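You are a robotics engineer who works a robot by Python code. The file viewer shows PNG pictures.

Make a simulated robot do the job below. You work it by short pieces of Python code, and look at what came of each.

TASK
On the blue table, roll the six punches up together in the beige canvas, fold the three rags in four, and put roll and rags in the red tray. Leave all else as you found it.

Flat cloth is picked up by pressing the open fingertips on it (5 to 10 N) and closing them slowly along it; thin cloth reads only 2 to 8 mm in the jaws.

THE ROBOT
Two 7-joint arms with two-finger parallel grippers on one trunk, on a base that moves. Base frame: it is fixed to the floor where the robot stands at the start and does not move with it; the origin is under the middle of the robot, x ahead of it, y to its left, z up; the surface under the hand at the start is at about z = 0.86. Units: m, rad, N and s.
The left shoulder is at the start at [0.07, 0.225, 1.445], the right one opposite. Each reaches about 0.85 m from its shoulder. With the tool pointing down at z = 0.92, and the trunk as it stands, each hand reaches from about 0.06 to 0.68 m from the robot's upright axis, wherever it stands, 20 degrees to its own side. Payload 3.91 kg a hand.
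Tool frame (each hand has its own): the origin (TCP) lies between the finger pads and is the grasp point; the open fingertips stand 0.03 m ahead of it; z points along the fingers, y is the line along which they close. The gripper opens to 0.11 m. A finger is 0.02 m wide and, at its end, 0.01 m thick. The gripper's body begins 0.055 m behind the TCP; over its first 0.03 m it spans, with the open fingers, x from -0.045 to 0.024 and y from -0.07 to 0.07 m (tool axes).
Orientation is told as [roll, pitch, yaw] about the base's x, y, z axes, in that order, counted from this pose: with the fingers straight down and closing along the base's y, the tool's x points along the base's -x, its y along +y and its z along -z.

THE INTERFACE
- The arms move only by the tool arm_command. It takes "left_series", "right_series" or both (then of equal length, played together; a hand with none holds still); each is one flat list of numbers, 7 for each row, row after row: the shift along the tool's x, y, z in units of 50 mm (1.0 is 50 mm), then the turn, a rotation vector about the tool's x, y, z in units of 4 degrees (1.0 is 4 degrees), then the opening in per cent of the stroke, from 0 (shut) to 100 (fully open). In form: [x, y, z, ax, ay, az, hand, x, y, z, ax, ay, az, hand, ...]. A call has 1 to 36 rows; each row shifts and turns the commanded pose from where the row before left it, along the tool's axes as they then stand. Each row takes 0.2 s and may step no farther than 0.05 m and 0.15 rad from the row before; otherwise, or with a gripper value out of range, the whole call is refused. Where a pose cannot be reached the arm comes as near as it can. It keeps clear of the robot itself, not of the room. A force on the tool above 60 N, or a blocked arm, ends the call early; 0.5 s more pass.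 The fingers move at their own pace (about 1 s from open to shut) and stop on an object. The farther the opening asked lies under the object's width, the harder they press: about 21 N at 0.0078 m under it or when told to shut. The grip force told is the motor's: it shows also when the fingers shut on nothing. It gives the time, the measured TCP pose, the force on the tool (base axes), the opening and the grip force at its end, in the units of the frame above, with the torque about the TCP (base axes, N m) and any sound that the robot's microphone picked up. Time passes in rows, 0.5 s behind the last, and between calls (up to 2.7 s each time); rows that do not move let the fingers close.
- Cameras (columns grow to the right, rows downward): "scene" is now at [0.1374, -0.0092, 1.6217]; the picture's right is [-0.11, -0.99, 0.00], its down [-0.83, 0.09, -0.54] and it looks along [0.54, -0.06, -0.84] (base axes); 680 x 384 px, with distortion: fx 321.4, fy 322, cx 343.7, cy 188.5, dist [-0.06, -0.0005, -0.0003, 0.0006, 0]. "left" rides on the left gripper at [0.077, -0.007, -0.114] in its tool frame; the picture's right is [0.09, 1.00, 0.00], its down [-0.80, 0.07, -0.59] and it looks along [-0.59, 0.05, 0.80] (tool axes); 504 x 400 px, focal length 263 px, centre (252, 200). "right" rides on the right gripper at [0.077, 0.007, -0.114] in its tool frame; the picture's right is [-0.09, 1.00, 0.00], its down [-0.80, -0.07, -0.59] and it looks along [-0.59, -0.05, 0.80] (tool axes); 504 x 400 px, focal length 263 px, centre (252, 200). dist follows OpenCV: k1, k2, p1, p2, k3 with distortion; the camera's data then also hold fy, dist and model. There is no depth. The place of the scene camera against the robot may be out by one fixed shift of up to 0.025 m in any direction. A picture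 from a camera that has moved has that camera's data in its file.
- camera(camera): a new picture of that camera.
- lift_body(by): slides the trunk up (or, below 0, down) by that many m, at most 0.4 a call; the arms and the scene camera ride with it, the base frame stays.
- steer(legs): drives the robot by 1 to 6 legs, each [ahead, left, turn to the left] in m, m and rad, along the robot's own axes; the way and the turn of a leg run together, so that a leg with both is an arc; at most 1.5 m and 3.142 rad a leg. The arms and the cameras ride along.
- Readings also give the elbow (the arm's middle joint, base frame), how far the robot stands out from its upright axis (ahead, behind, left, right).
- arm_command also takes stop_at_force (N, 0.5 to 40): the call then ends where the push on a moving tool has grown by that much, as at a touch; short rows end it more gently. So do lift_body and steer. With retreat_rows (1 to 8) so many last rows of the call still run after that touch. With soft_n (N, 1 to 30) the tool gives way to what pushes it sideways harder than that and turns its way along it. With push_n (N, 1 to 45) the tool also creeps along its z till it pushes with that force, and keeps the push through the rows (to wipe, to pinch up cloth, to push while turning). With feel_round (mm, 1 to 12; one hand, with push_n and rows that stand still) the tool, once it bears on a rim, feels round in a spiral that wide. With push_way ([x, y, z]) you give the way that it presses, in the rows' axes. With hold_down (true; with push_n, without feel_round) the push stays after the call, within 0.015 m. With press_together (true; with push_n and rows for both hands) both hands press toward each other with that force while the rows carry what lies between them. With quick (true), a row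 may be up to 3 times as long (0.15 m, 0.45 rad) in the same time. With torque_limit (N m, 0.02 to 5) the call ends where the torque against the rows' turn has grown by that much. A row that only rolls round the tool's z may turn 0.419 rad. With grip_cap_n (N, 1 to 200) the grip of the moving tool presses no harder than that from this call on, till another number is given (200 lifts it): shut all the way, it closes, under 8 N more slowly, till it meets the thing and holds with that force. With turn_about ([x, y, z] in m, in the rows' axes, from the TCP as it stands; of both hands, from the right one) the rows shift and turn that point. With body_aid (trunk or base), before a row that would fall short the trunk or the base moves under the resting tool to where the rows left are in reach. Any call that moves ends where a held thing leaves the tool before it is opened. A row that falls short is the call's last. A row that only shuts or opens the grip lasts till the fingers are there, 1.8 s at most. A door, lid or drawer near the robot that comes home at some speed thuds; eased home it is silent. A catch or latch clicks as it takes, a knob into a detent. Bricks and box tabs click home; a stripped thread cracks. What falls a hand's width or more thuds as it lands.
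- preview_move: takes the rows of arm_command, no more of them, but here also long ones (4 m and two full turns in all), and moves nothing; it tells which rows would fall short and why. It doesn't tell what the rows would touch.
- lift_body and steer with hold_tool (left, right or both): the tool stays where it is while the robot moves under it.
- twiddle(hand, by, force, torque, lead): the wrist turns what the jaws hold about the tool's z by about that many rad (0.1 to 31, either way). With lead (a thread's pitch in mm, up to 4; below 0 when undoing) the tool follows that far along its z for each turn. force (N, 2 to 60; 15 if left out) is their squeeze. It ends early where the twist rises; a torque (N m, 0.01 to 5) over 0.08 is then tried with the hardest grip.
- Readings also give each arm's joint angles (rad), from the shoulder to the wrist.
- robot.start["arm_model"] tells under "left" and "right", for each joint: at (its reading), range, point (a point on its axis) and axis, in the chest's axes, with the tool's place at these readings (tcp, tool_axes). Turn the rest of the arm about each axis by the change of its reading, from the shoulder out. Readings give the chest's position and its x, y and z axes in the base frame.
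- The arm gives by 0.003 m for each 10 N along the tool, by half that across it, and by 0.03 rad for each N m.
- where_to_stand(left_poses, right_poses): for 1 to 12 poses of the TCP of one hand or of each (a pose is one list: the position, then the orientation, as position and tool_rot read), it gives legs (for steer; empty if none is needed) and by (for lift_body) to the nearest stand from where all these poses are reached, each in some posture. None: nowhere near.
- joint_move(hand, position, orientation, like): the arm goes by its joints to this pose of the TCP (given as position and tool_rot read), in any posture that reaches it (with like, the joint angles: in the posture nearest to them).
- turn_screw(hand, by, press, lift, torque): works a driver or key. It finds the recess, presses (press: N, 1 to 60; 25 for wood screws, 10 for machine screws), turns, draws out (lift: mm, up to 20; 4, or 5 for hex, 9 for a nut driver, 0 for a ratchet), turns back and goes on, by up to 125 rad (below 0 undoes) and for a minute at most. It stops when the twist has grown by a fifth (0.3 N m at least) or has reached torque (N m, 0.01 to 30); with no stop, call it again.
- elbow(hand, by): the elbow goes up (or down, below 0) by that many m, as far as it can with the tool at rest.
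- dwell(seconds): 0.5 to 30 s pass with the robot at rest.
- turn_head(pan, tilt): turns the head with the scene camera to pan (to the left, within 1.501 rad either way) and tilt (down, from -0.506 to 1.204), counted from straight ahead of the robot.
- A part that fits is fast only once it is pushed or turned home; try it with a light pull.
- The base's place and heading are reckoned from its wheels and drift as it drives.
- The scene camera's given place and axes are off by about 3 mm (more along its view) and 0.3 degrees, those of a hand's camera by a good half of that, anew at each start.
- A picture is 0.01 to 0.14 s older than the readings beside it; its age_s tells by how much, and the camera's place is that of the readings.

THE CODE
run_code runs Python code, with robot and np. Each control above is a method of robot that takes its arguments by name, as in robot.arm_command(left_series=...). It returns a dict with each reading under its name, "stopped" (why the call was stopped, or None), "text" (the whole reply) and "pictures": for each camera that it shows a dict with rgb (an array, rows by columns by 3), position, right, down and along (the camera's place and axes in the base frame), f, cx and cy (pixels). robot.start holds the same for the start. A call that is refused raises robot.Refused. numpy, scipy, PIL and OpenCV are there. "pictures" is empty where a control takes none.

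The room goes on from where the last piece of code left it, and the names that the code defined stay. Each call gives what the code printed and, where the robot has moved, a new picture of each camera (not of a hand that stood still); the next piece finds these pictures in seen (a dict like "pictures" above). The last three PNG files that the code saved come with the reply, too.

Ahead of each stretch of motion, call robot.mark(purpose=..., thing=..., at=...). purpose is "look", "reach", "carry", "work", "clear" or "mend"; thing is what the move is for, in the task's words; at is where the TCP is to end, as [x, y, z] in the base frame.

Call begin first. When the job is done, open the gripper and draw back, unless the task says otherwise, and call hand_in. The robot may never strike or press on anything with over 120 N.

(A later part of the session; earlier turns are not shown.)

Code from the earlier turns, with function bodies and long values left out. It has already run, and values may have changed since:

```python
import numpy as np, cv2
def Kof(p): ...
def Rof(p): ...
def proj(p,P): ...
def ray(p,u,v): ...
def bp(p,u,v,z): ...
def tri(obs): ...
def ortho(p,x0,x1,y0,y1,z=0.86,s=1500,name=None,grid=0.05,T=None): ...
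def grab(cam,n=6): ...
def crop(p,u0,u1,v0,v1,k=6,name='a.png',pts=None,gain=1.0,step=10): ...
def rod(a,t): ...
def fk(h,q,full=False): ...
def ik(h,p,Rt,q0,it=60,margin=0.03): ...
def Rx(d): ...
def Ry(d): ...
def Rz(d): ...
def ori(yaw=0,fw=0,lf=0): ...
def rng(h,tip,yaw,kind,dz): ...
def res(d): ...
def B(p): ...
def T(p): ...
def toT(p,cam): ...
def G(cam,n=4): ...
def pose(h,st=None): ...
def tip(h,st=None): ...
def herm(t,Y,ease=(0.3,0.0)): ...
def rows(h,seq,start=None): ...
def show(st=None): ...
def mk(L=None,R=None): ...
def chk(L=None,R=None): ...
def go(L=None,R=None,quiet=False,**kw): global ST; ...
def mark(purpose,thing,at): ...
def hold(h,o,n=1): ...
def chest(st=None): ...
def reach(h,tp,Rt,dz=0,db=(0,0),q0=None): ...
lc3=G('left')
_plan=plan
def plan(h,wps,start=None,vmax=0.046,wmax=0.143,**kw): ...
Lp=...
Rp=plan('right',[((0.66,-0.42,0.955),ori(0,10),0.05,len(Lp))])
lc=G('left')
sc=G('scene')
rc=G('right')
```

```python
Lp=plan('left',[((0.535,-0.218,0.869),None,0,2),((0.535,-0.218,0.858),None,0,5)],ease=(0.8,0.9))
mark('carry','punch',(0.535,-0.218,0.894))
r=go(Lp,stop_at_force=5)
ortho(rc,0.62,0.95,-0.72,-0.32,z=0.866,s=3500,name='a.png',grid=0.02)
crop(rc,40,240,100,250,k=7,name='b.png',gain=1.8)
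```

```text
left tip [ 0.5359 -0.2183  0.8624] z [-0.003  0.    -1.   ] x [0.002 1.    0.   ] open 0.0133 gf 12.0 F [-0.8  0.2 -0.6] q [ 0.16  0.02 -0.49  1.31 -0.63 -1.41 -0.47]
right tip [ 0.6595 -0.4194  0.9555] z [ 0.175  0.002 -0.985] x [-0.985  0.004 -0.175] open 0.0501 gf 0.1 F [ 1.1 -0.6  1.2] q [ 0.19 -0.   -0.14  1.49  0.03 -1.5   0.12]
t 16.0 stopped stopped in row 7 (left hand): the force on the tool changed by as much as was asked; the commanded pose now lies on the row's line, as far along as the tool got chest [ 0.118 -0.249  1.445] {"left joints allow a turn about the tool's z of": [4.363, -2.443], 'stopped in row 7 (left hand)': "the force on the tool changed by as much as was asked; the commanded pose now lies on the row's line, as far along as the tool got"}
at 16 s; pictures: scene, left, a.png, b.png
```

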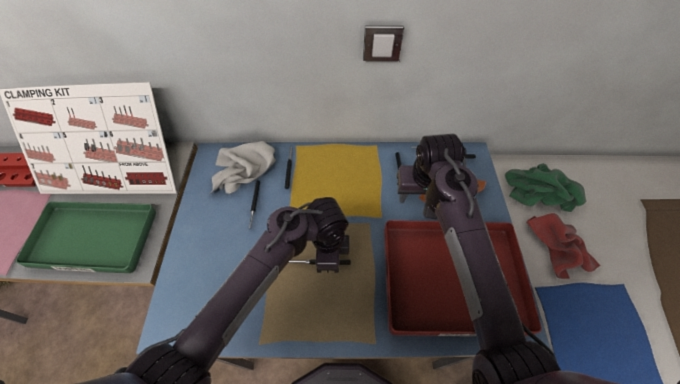

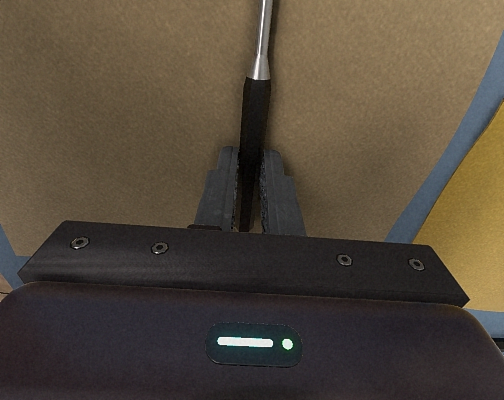

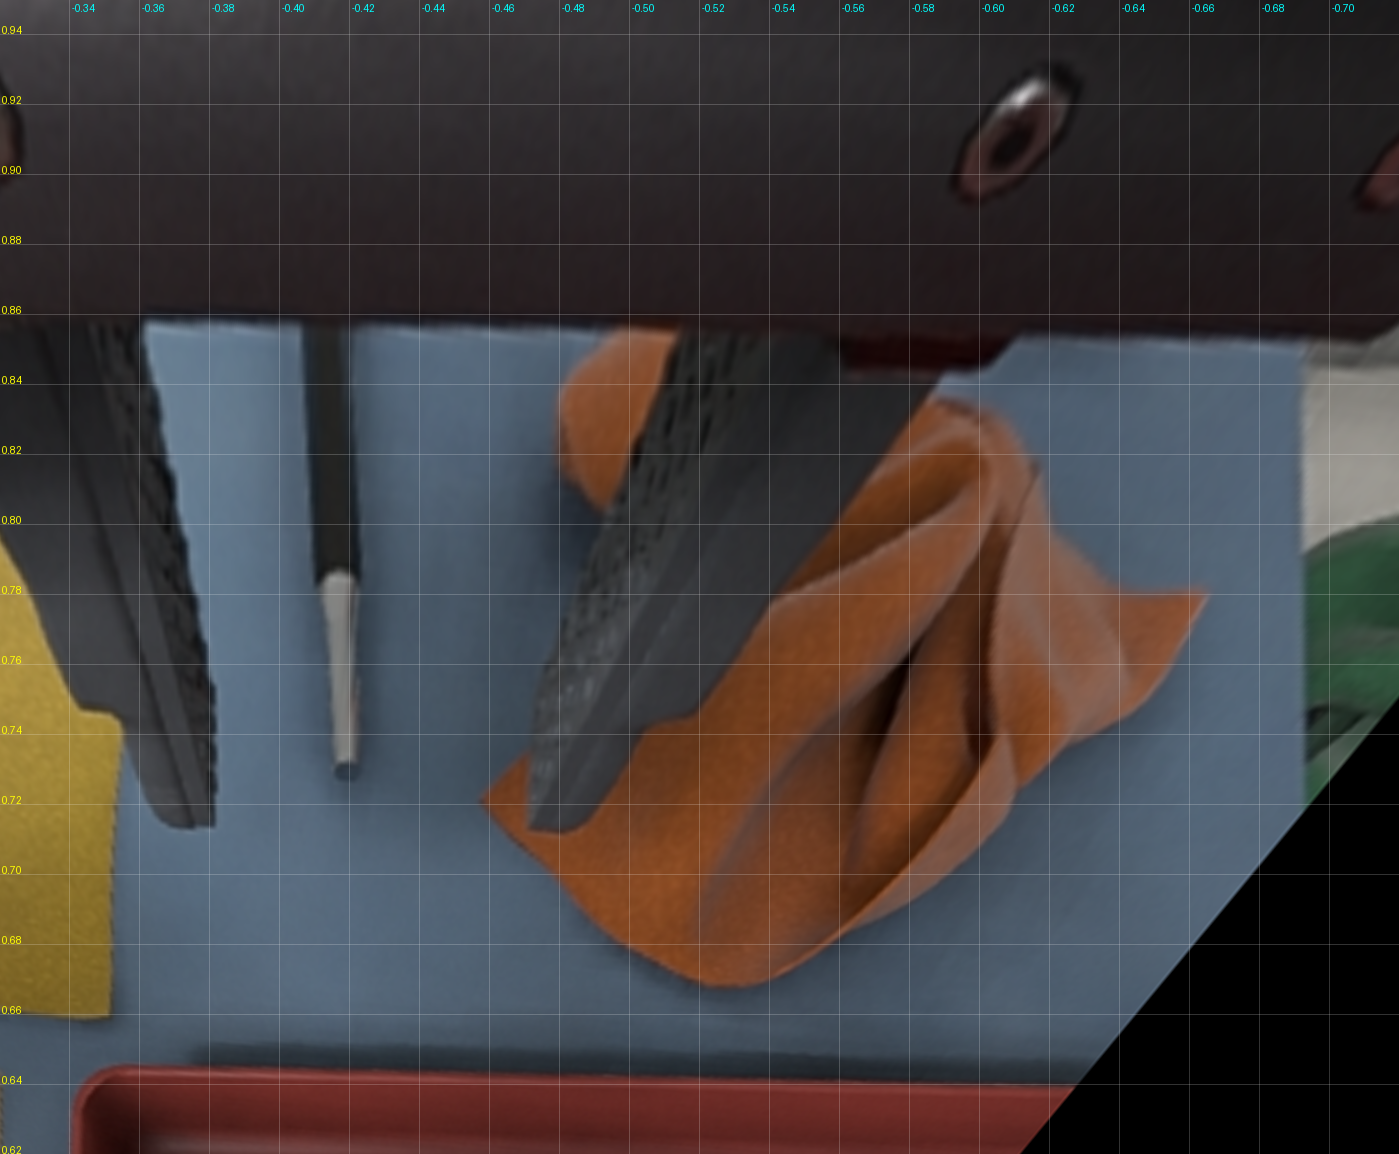

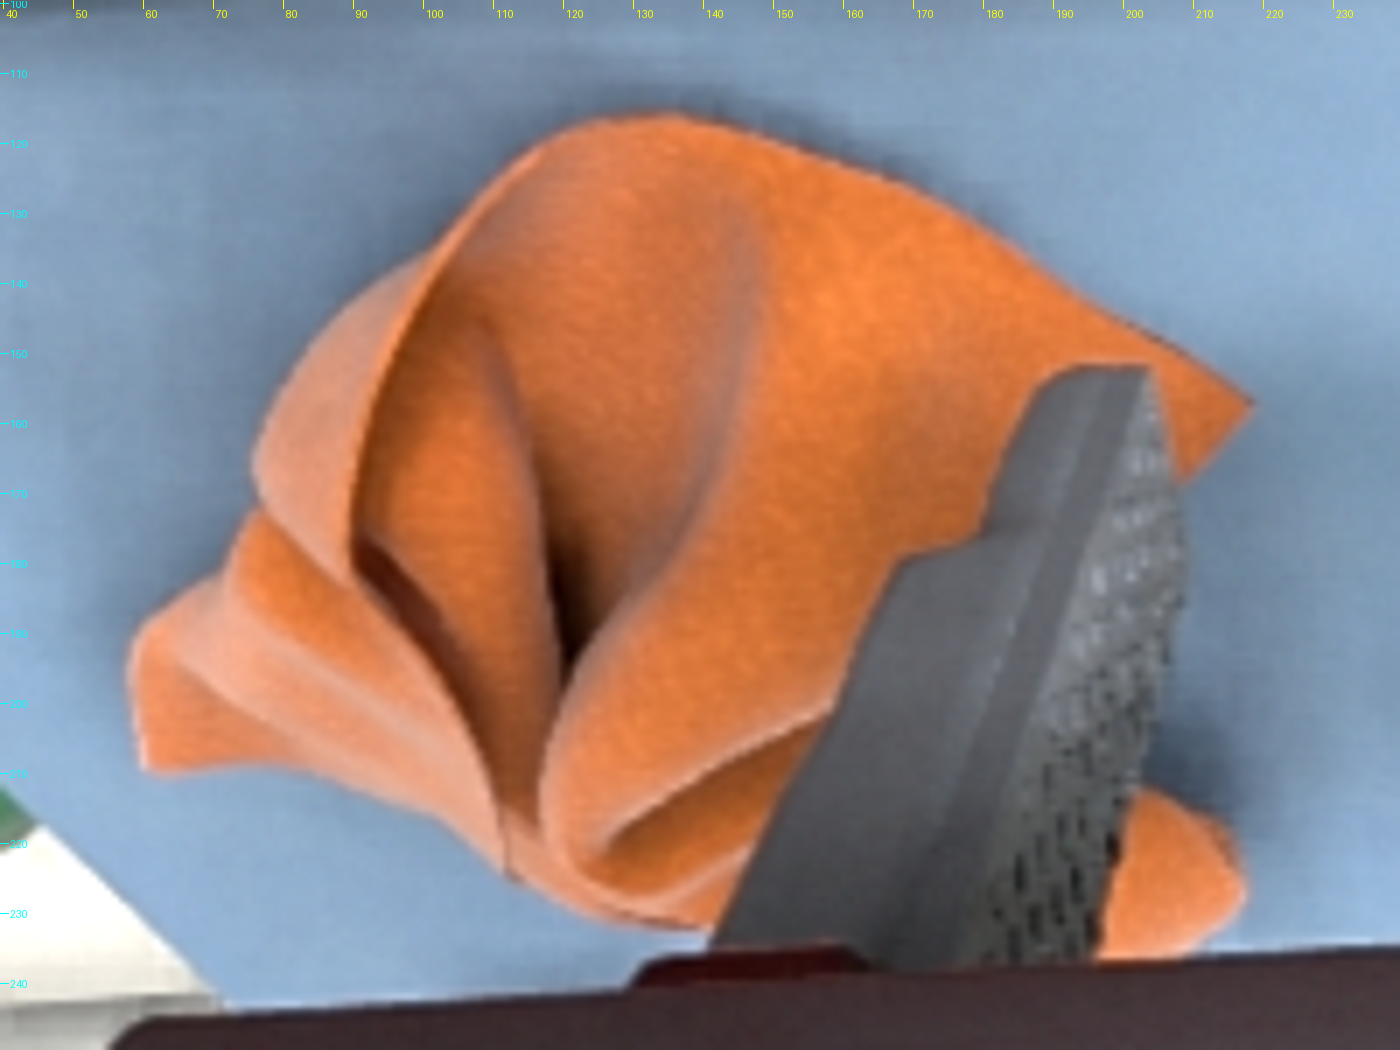

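```python
t0=tip('left')
Lp=plan('left',[(t0+[0,0,0.001],None,0.019,1),(t0+[0,0,0.0012],None,0.02,2),(t0+[0,0.002,0.03],ori(-88),0.024,2),((0.64,-0.10,0.92),ori(-42),0.028,7),((0.722,-0.009,0.895),ori(0),0.03,6)])
chk(Lp)
mark('reach','punch',(0.722,-0.009,0.925))
go(Lp)
mark('reach','punch',(0.722,-0.009,0.925))
ST=robot.lift_body(by=-0.16,hold_tool='both');show()
lc=G('left');sc=G('scene')
ortho(sc,0.28,1.0,-0.75,0.25,s=1500,name='a.png')
ortho(lc,0.62,0.84,-0.14,0.16,z=0.866,s=4500,name='b.png',grid=0.01)
```

```text
left 18 rows; max step 0.029 m 0.143 rad
every row is in reach
left tip [ 0.7211 -0.0083  0.8961] z [ 0.005  0.002 -1.   ] x [-1.    -0.    -0.005] open 0.0302 gf 0.1 F [ 0.1 -0.4 -2.5] q [ 0.59  0.03  0.01  0.78 -0.06 -1.37  0.04]
right tip [ 0.6589 -0.419   0.9556] z [ 0.175  0.001 -0.985] x [-0.985  0.004 -0.175] open 0.0501 gf 0.1 F [ 0.8 -0.7  1.1] q [ 0.19 -0.   -0.14  1.49  0.03 -1.5   0.12]
t 20.4 stopped None chest [ 0.118 -0.248  1.445] {"left joints allow a turn about the tool's z of": [4.014, -4.189]}
left tip [ 0.7218 -0.0088  0.8961] z [ 0.005  0.002 -1.   ] x [-1.     0.002 -0.005] open 0.0302 gf 0.1 F [-1.5 -0.3 -0.7] q [ 0.55  0.02  0.03  1.   -0.09 -1.55  0.05]
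right tip [ 0.6598 -0.419   0.9562] z [ 0.177  0.001 -0.984] x [-0.984  0.004 -0.177] open 0.0501 gf 0.2 F [ 0.6 -0.6  0.8] q [ 0.22 -0.   -0.14  1.62  0.02 -1.66  0.12]
t 21.9 stopped None chest [ 0.118 -0.248  1.388] {'right hand out of reach, approached as far as the arm can': 'row 1'}
at 22 s; pictures: scene, left, a.png, b.png
```

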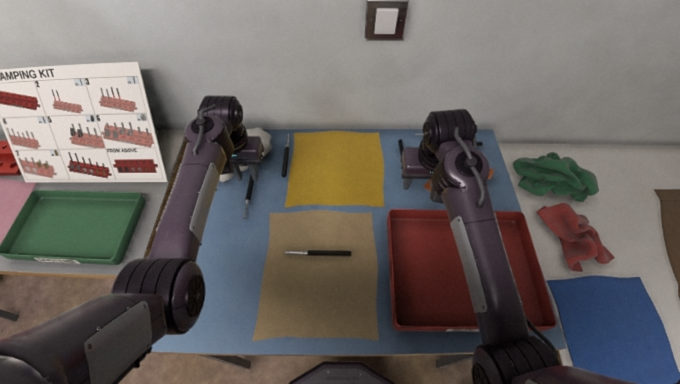

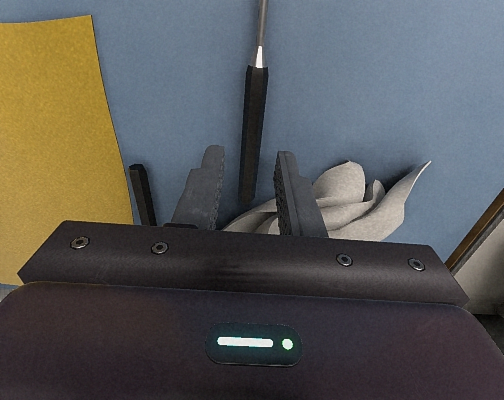

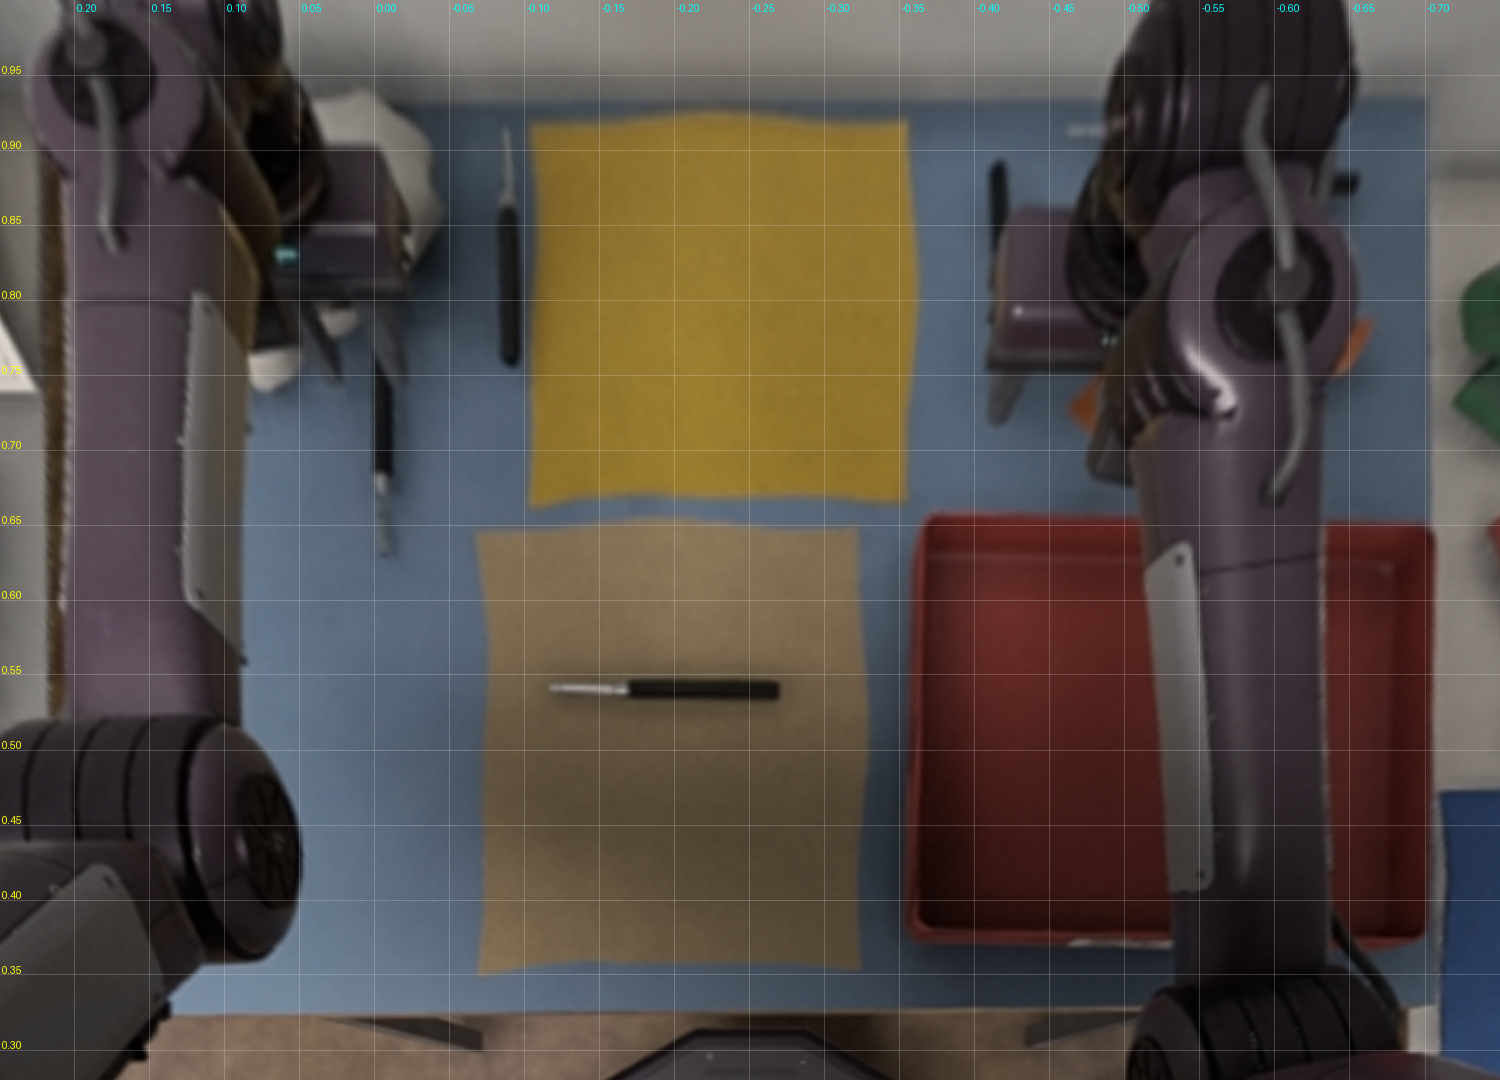

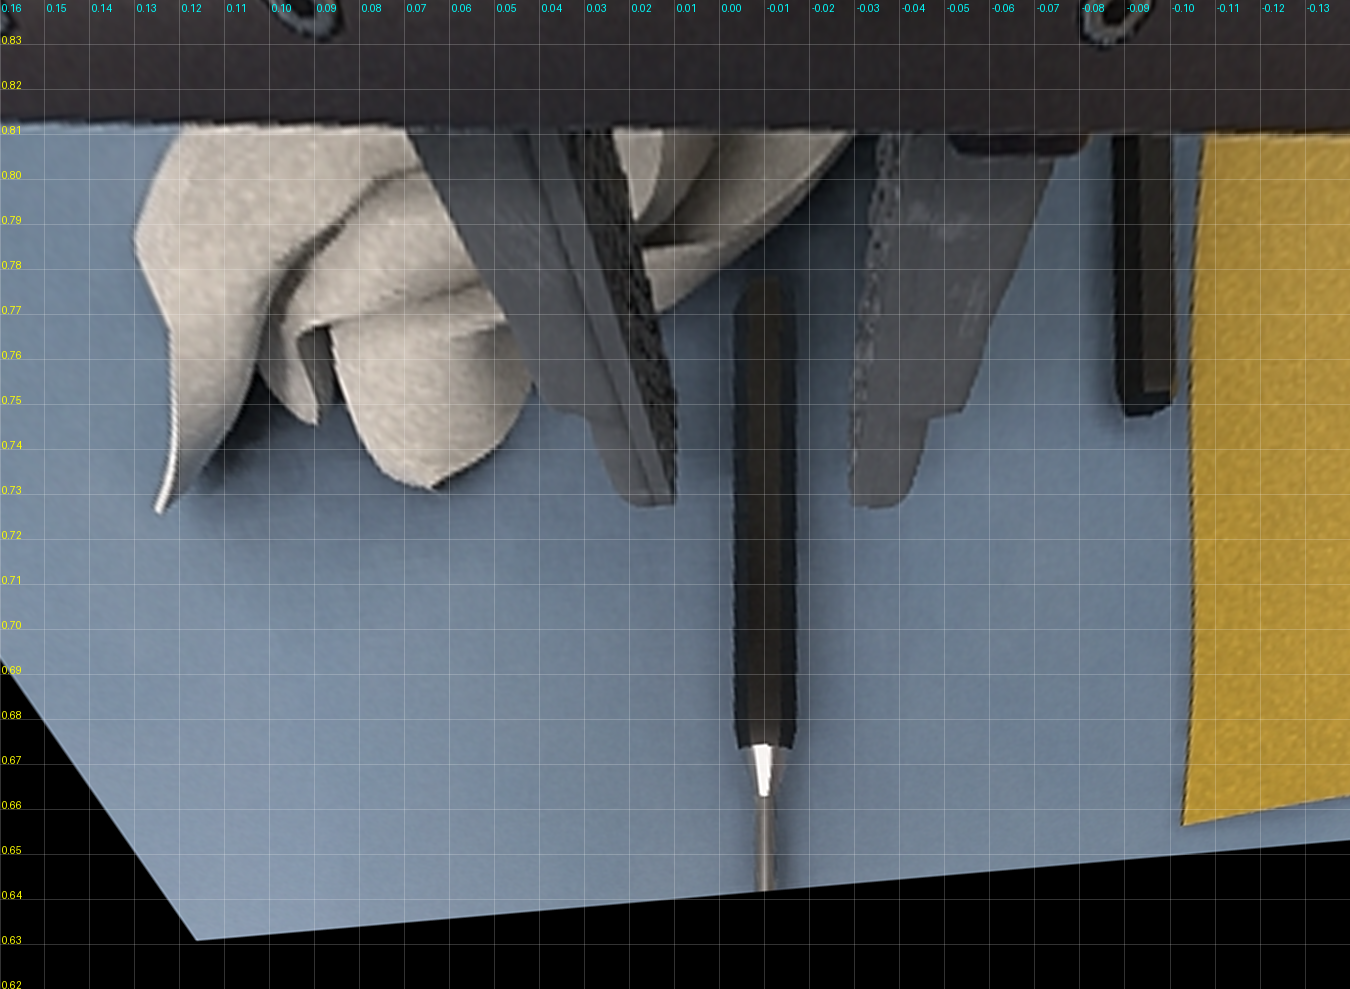

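```python
Lp=plan('left',[((0.7235,-0.009,0.8632),ori(0),0.026,5)],ease=(0.6,0.1))
Rp=plan('right',[((0.76,-0.416,0.92),ori(2.5,18),0.032,5)])
chk(Lp,Rp)
mark('reach','punch',(0.7235,-0.009,0.893))
go(Lp,Rp)
go(hold('left',0.0),grip_cap_n=12)
rc=G('right')
ortho(rc,0.68,0.95,-0.66,-0.32,z=0.866,s=4000,name='a.png',grid=0.01)
```

```text
left 5 rows; max step 0.009 m 0.001 rad
right 5 rows; max step 0.026 m 0.032 rad
every row is in reach
left tip [ 0.7233 -0.0089  0.8637] z [ 0.003  0.002 -1.   ] x [-1.     0.002 -0.003] open 0.0272 gf 0.0 F [ 1.4 -0.1  0.9] q [ 0.58  0.02  0.02  0.88 -0.08 -1.45  0.05]
right tip [ 0.7589 -0.4166  0.9192] z [ 0.307  0.004 -0.952] x [-0.951 -0.042 -0.307] open 0.0322 gf 0.0 F [ 0.5 -0.8  0. ] q [ 0.44 -0.02 -0.13  1.2  -0.   -1.33  0.1 ]
t 24.1 stopped None chest [ 0.119 -0.248  1.388] {"left joints allow a turn about the tool's z of": [4.363, -4.363], "right joints allow a turn about the tool's z of": [1.222, -5.585]}
left tip [ 0.7238 -0.0084  0.8632] z [-0.005 -0.    -1.   ] x [-1.    -0.     0.005] open 0.0133 gf 12.0 F [-0.6 -0.1 -1. ] q [ 0.59  0.03  0.02  0.86 -0.08 -1.45  0.04]
right tip [ 0.7593 -0.4173  0.9192] z [ 0.307  0.004 -0.952] x [-0.951 -0.042 -0.307] open 0.0322 gf 0.0 F [ 0.4 -0.9  0. ] q [ 0.44 -0.02 -0.13  1.2  -0.   -1.33  0.1 ]
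t 26.7 stopped None chest [ 0.119 -0.248  1.388] {'left_mean force': [0.26, -0.18, -0.5], 'right_mean force': [0.67, -0.73, 0.04], "left joints allow a turn about the tool's z of": [4.363, -4.363]}
at 27 s; pictures: scene, right, left, a.png
```

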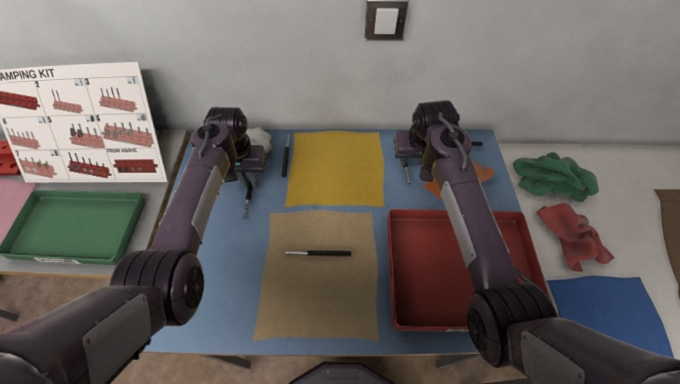

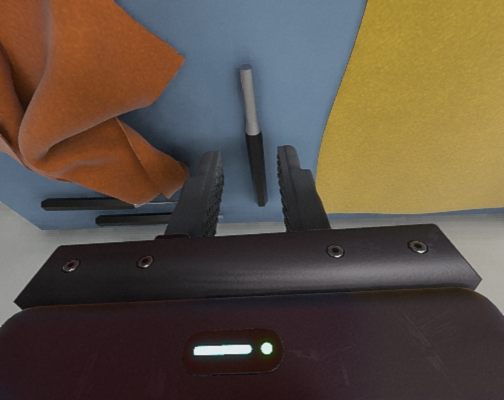

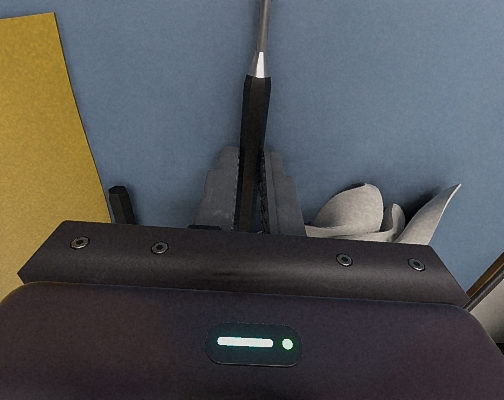

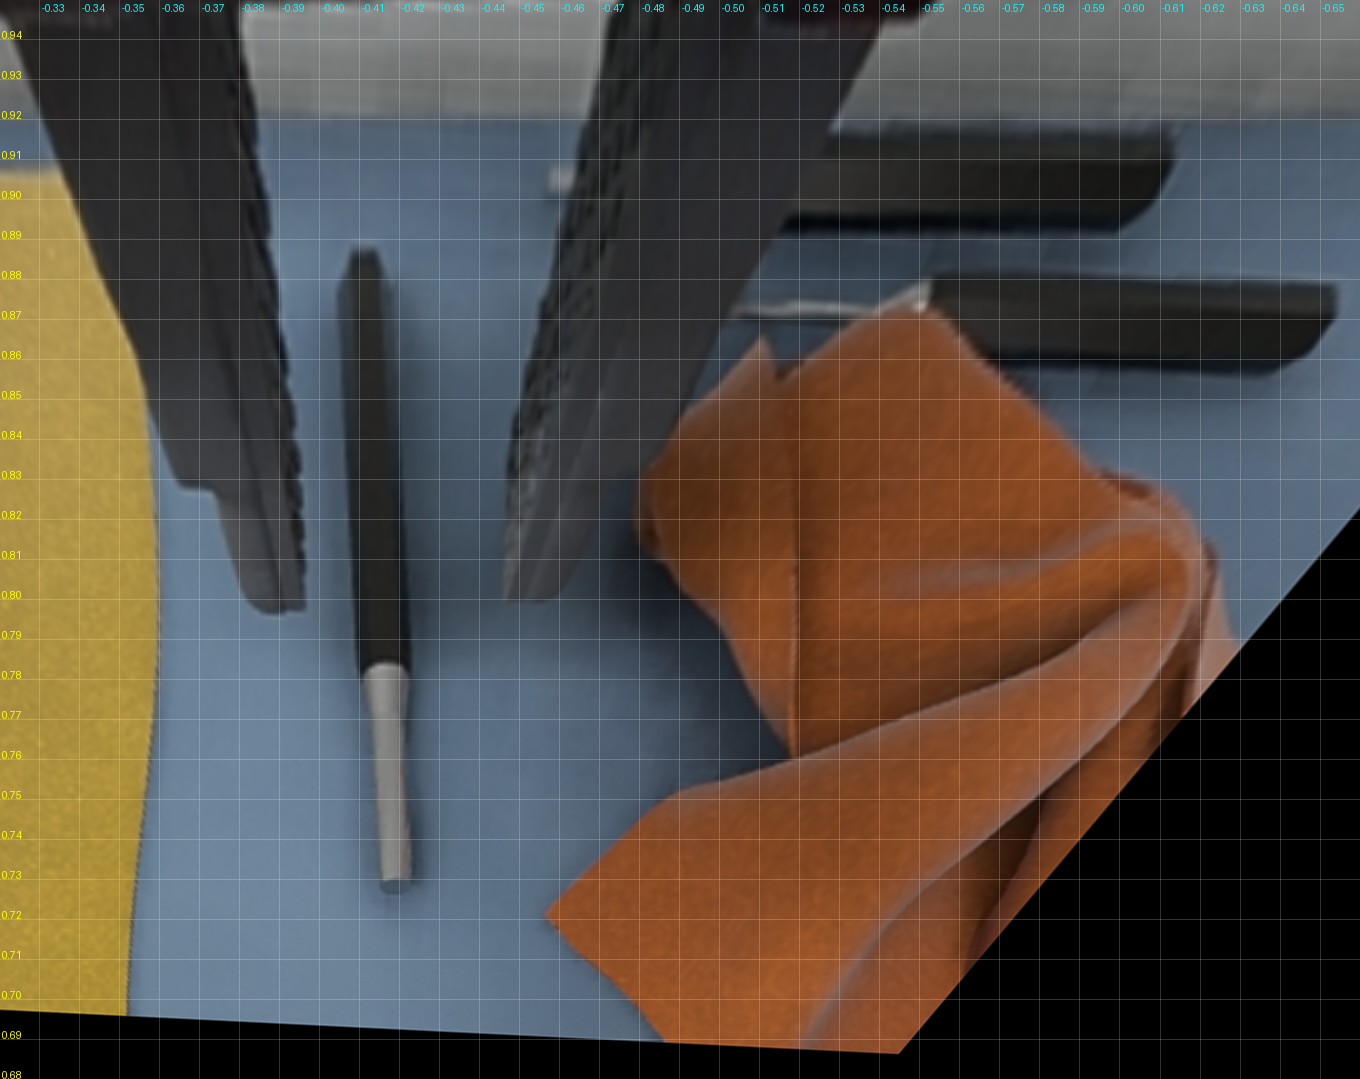

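```python
UA=0.5359;VH=-0.2185
Lp=plan('left',[((0.712,-0.016,0.895),ori(-8),0,3),((0.59,-0.14,0.915),ori(-55),0,7),((UA-0.0215,VH,0.888),ori(-90),0,5),((UA-0.0215,VH,0.8752),ori(-90),0,3)],ease=(0.6,0.1))
Rp=plan('right',[((0.822,-0.4143,0.885),ori(3,23),0.028,7),((0.828,-0.414,0.8665),ori(3,23),0.027,5)],ease=(0.6,0.1))
chk(Lp,Rp)
mark('carry','punch',(UA-0.0215,VH,0.905))
go(Lp,Rp)
lc=G('left');rc=G('right')
crop(lc,170,340,30,240,k=5,name='a.png',gain=1.6);crop(rc,170,340,30,240,k=5,name='b.png',gain=1.6)
```

```text
left 19 rows; max step 0.031 m 0.135 rad
right 19 rows; max step 0.012 m 0.017 rad
every row is in reach
left tip [ 0.6685 -0.0589  0.908 ] z [ 0.005 -0.    -1.   ] x [-0.903  0.43  -0.005] open 0.0133 gf 11.6 F [-1.1 -1.1 -1. ] q [ 0.36 -0.03 -0.01  1.32 -0.29 -1.66 -0.14]
right tip [ 0.8183 -0.4146  0.8888] z [ 0.387 -0.006 -0.922] x [-0.921 -0.052 -0.386] open 0.0293 gf 0.0 F [ 0.8 -0.6  0.4] q [ 0.63 -0.03 -0.15  0.82  0.01 -1.05  0.1 ]
t 28.9 stopped stopped in row 8 (left hand): the arm was blocked (arm near the robot's body); the commanded pose is now the measured one chest [ 0.119 -0.248  1.388] {"left joints allow a turn about the tool's z of": [3.84, -4.712], "right joints allow a turn about the tool's z of": [1.396, -5.585], 'stops so far': 1, 'stopped in row 8 (left hand)': "the arm was blocked (arm near the robot's body); the commanded pose is now the measured one"}
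at 29 s; pictures: scene, right, left, a.png, b.png
```

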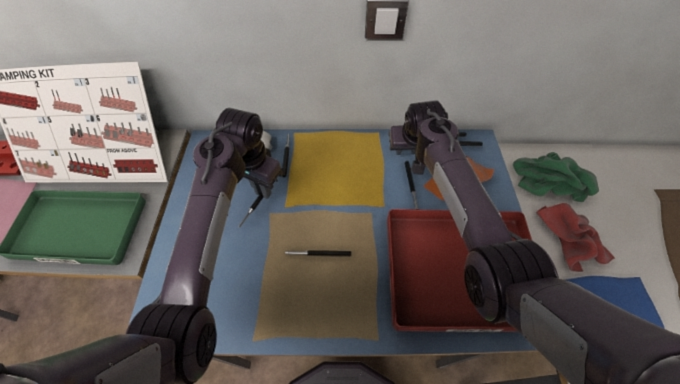

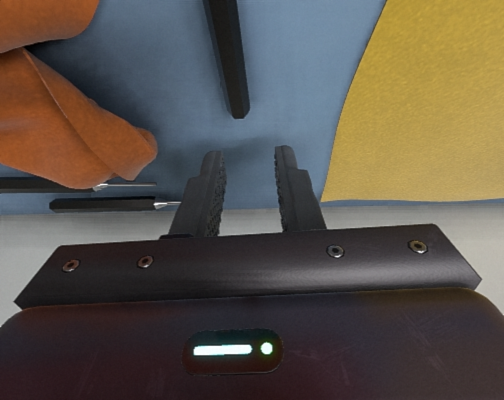

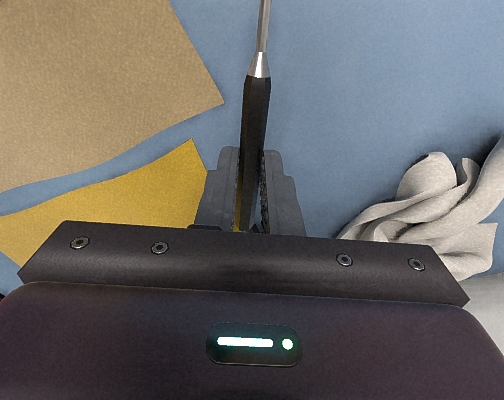

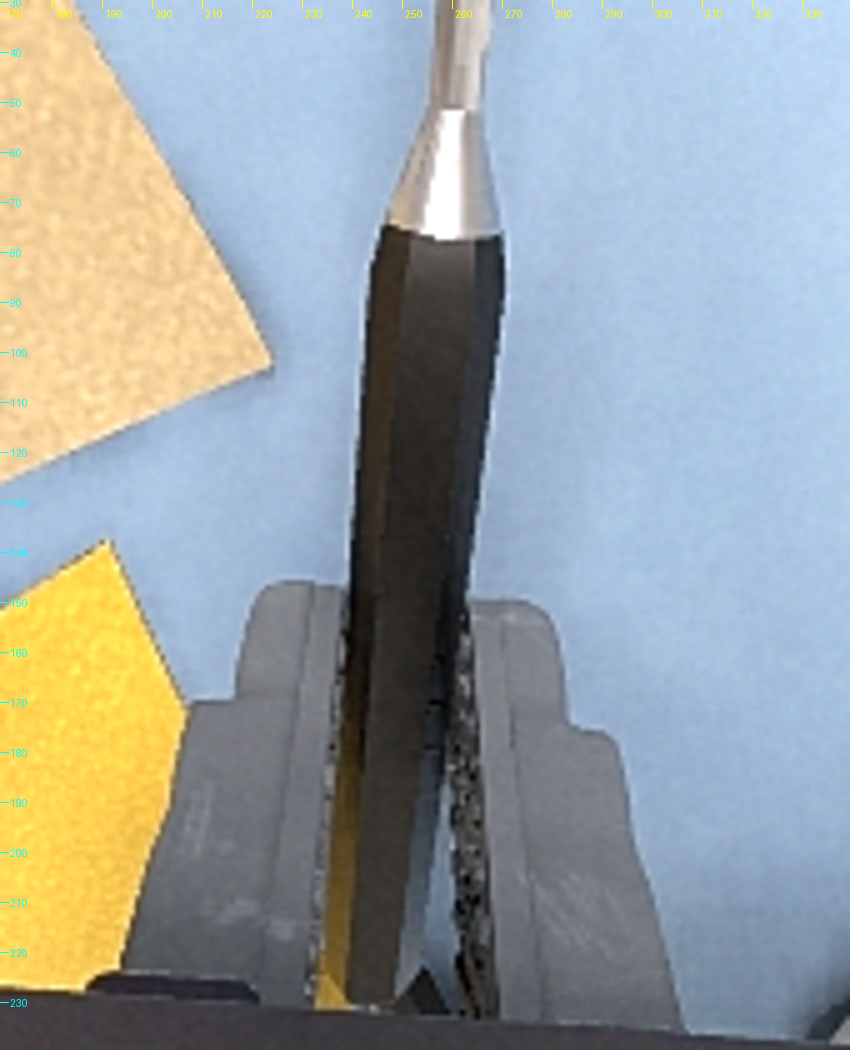

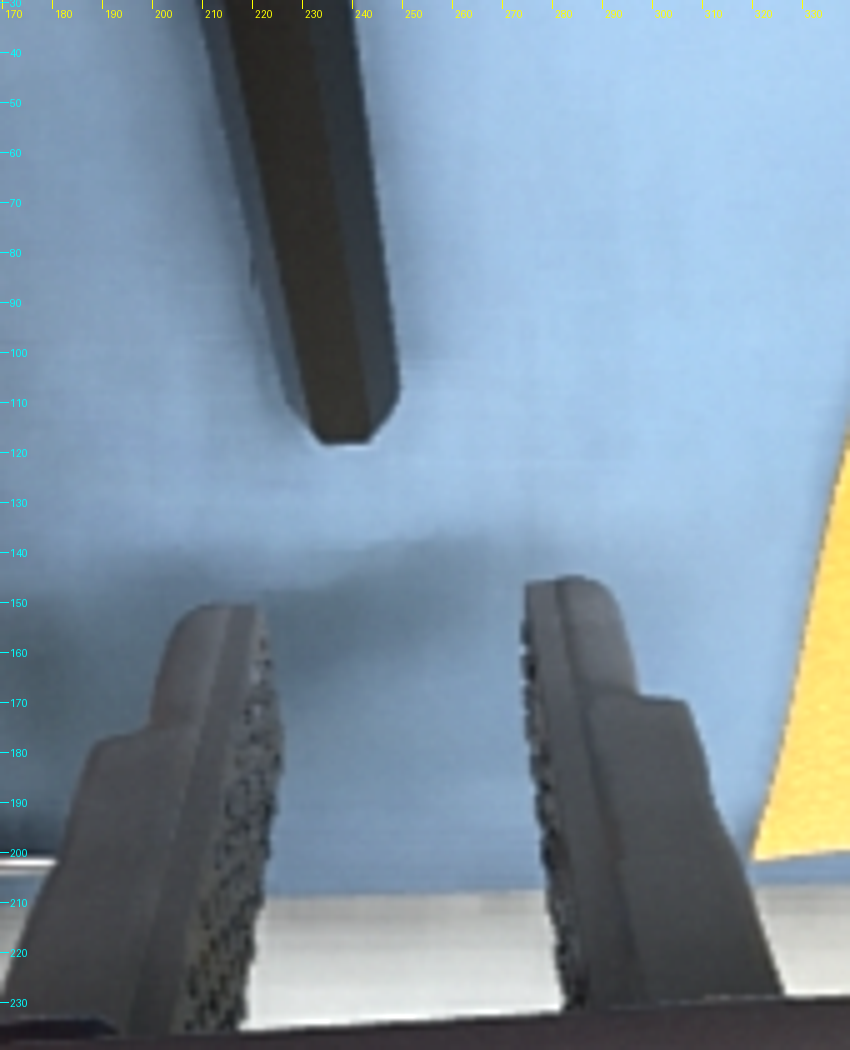

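```python
print(ST['text'])
sc2=G('scene',6)
ortho(sc2,0.28,1.0,-0.75,0.25,s=1500,name='a.png')
ortho(rc,0.68,0.95,-0.66,-0.32,z=0.866,s=4000,name='b.png',grid=0.01)
for p,Rr,o in Rp[:12]: print((p+.03*Rr[:,2]).round(3),round(o,3))
```

```text
time: 28.9
left_position: [0.6479, 0.1744, 0.938]
left_tool_rot: [0.002, -0.005, -0.094]
left_force: [-0.7, -1.4, -1.0]
left_wrist_torque: [0.24, -0.11, 0.17]
left_opening: 0.0133
left_finger_force: 11.6
left_joint angles: [0.356, -0.031, -0.009, 1.316, -0.288, -1.665, -0.141]
left_elbow: [0.298, 0.074, 1.114]
right_position: [0.9, -0.1119, 0.9165]
right_tool_rot: [-0.028, -0.396, 0.407]
right_force: [1.0, -0.3, 0.4]
right_wrist_torque: [0.26, 0.38, -0.06]
right_opening: 0.0293
right_finger_force: 0.0
right_joint angles: [0.634, -0.033, -0.152, 0.817, 0.009, -1.051, 0.098]
right_elbow: [0.511, -0.303, 1.158]
left joints allow a turn about the tool's z of: [3.84, -4.712]
right joints allow a turn about the tool's z of: [1.396, -5.585]
trunk travel left (down, up): [-0.883, 0.057]
robot x, y, heading: [0.1901, -0.1952, 0.352]
stands out: [0.72, 0.26, 0.28, 0.28]
chest position: [0.1971, -0.1921, 1.3882]
chest axes: [[0.9383, 0.3457, -0.0049], [-0.3457, 0.9384, -0.0003], [0.0045, 0.0019, 1.0]]
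head pan, tilt: [0.002, 0.981]
stops so far: 1
stopped in row 8 (left hand): the arm was blocked (arm near the robot's body); the commanded pose is now the measured one
[ 0.766 -0.417  0.916] 0.031
[ 0.776 -0.416  0.911] 0.031
[ 0.788 -0.416  0.906] 0.03
[ 0.799 -0.415  0.9  ] 0.03
[ 0.81  -0.415  0.895] 0.029
[ 0.818 -0.415  0.89 ] 0.029
[ 0.822 -0.414  0.885] 0.028
[ 0.824 -0.414  0.88 ] 0.028
[ 0.826 -0.414  0.876] 0.028
[ 0.827 -0.414  0.871] 0.027
[ 0.828 -0.414  0.868] 0.027
[ 0.828 -0.414  0.866] 0.027
at 29 s; pictures: a.png, b.png
```

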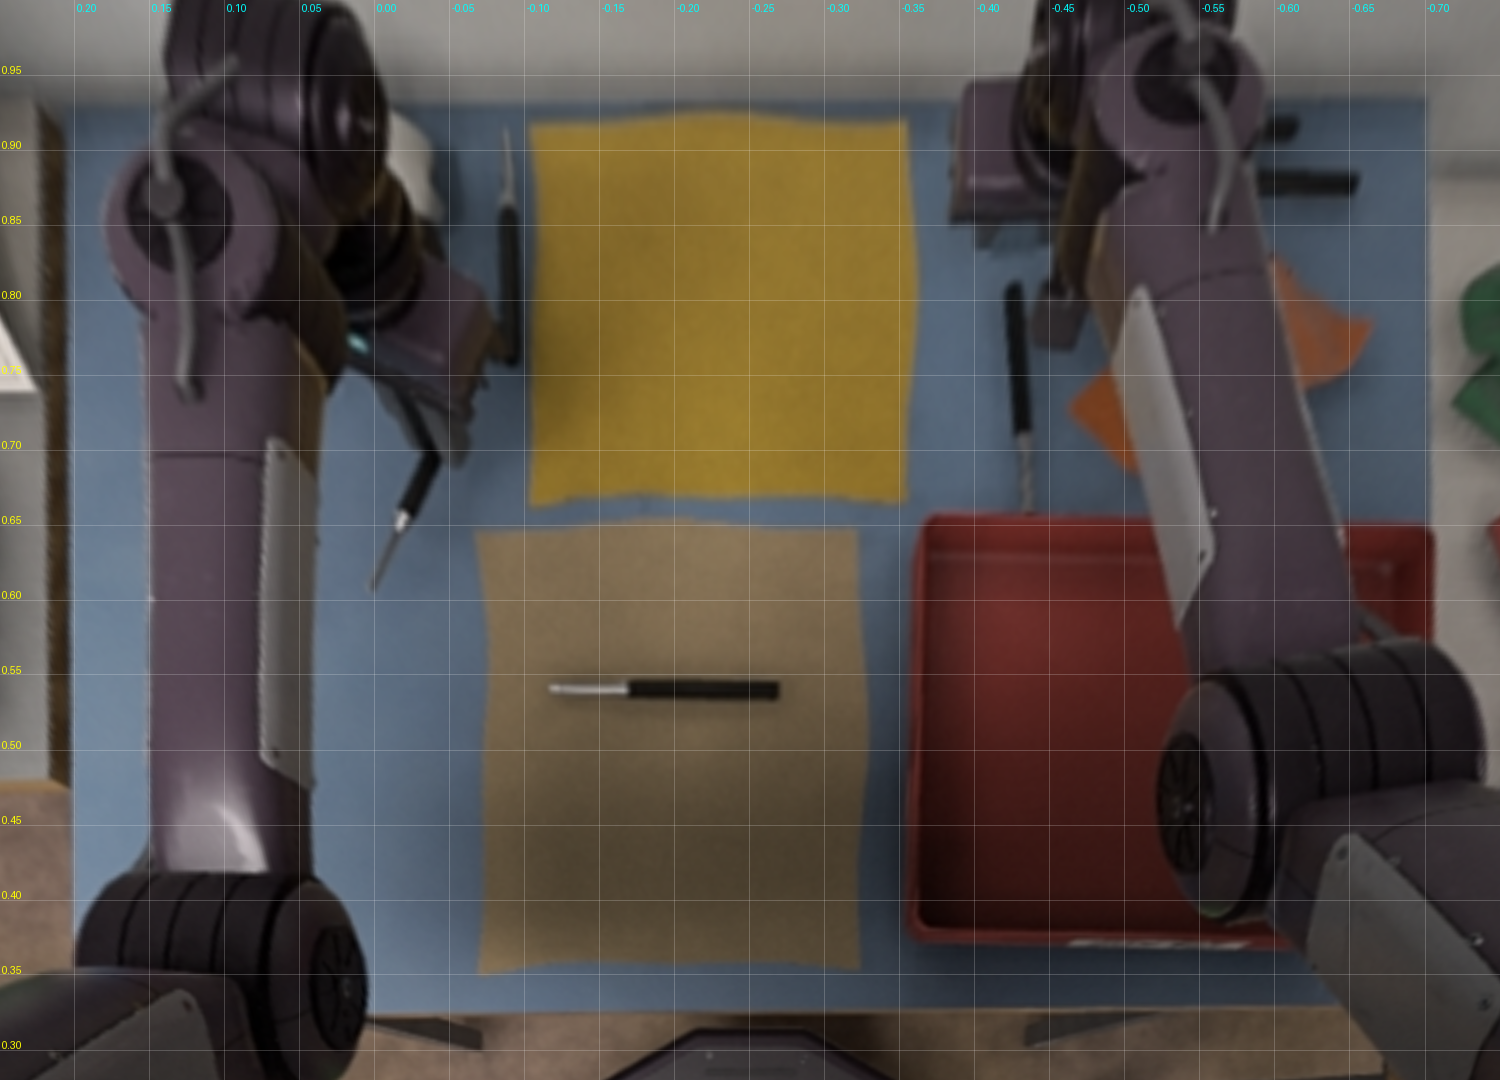

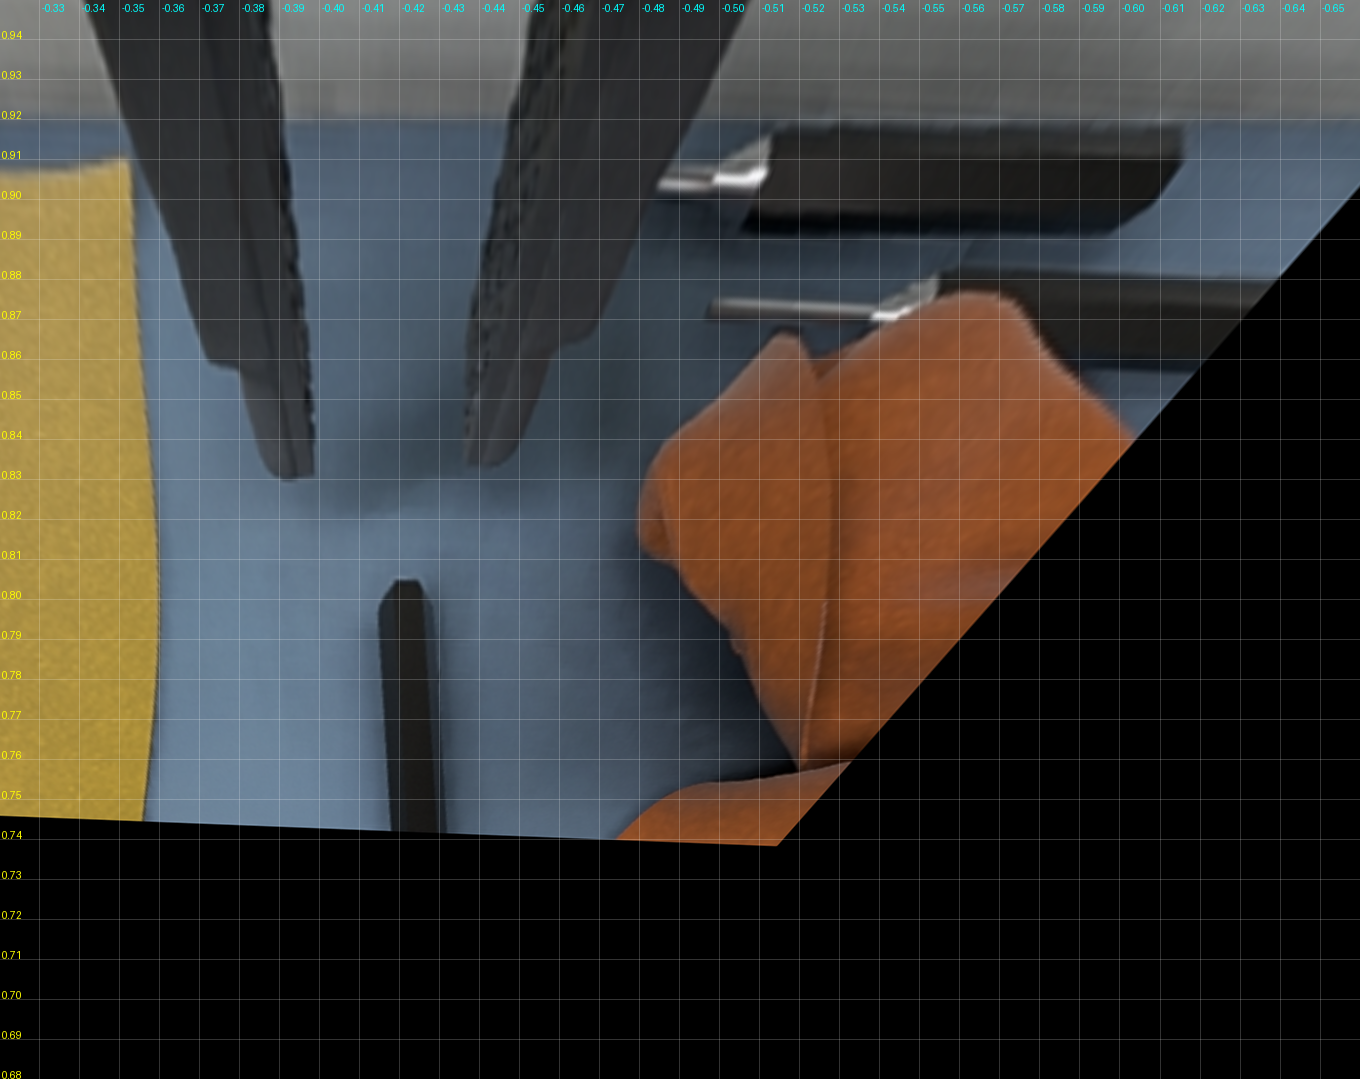

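```python
Lp=plan('left',[((0.645,-0.10,0.905),ori(-62,8),0,5),((0.56,-0.19,0.90),ori(-88,5),0,5),((UA-0.0215,VH,0.886),ori(-90),0,4),((UA-0.0215,VH,0.8752),ori(-90),0,3)],ease=(0.6,0.1))
Rp=plan('right',[((0.746,-0.4247,0.89),ori(3.5,0),0.028,9)],ease=(0.6,0.1))
chk(Lp,Rp)
mark('carry','punch',(UA-0.0215,VH,0.905))
go(Lp,Rp)
lc=G('left');rc=G('right')
ortho(lc,0.46,0.59,-0.30,-0.10,z=0.868,s=6000,name='a.png',grid=0.01);ortho(rc,0.64,0.84,-0.52,-0.34,z=0.866,s=5000,name='b.png',grid=0.01)
```

```text
left 17 rows; max step 0.029 m 0.139 rad
right 17 rows; max step 0.009 m 0.049 rad
every row is in reach
left tip [ 0.5137 -0.2191  0.8755] z [ 0.003 -0.    -1.   ] x [0. 1. 0.] open 0.0133 gf 12.0 F [ 0.  -0.9 -0.6] q [ 0.02 -0.07 -0.37  1.6  -0.71 -1.66 -0.5 ]
right tip [ 0.7454 -0.4247  0.8904] z [ 0.002  0.    -1.   ] x [-0.998 -0.059 -0.002] open 0.0263 gf 0.0 F [-0.1 -0.4  1. ] q [ 0.68 -0.05 -0.07  0.8  -0.04 -1.47  0.07]
t 33.2 stopped None chest [ 0.118 -0.249  1.388] {"left joints allow a turn about the tool's z of": [1.222, -5.061], "right joints allow a turn about the tool's z of": [4.014, -4.014], 'stops so far': 1}
at 33 s; pictures: scene, right, left, a.png, b.png
```

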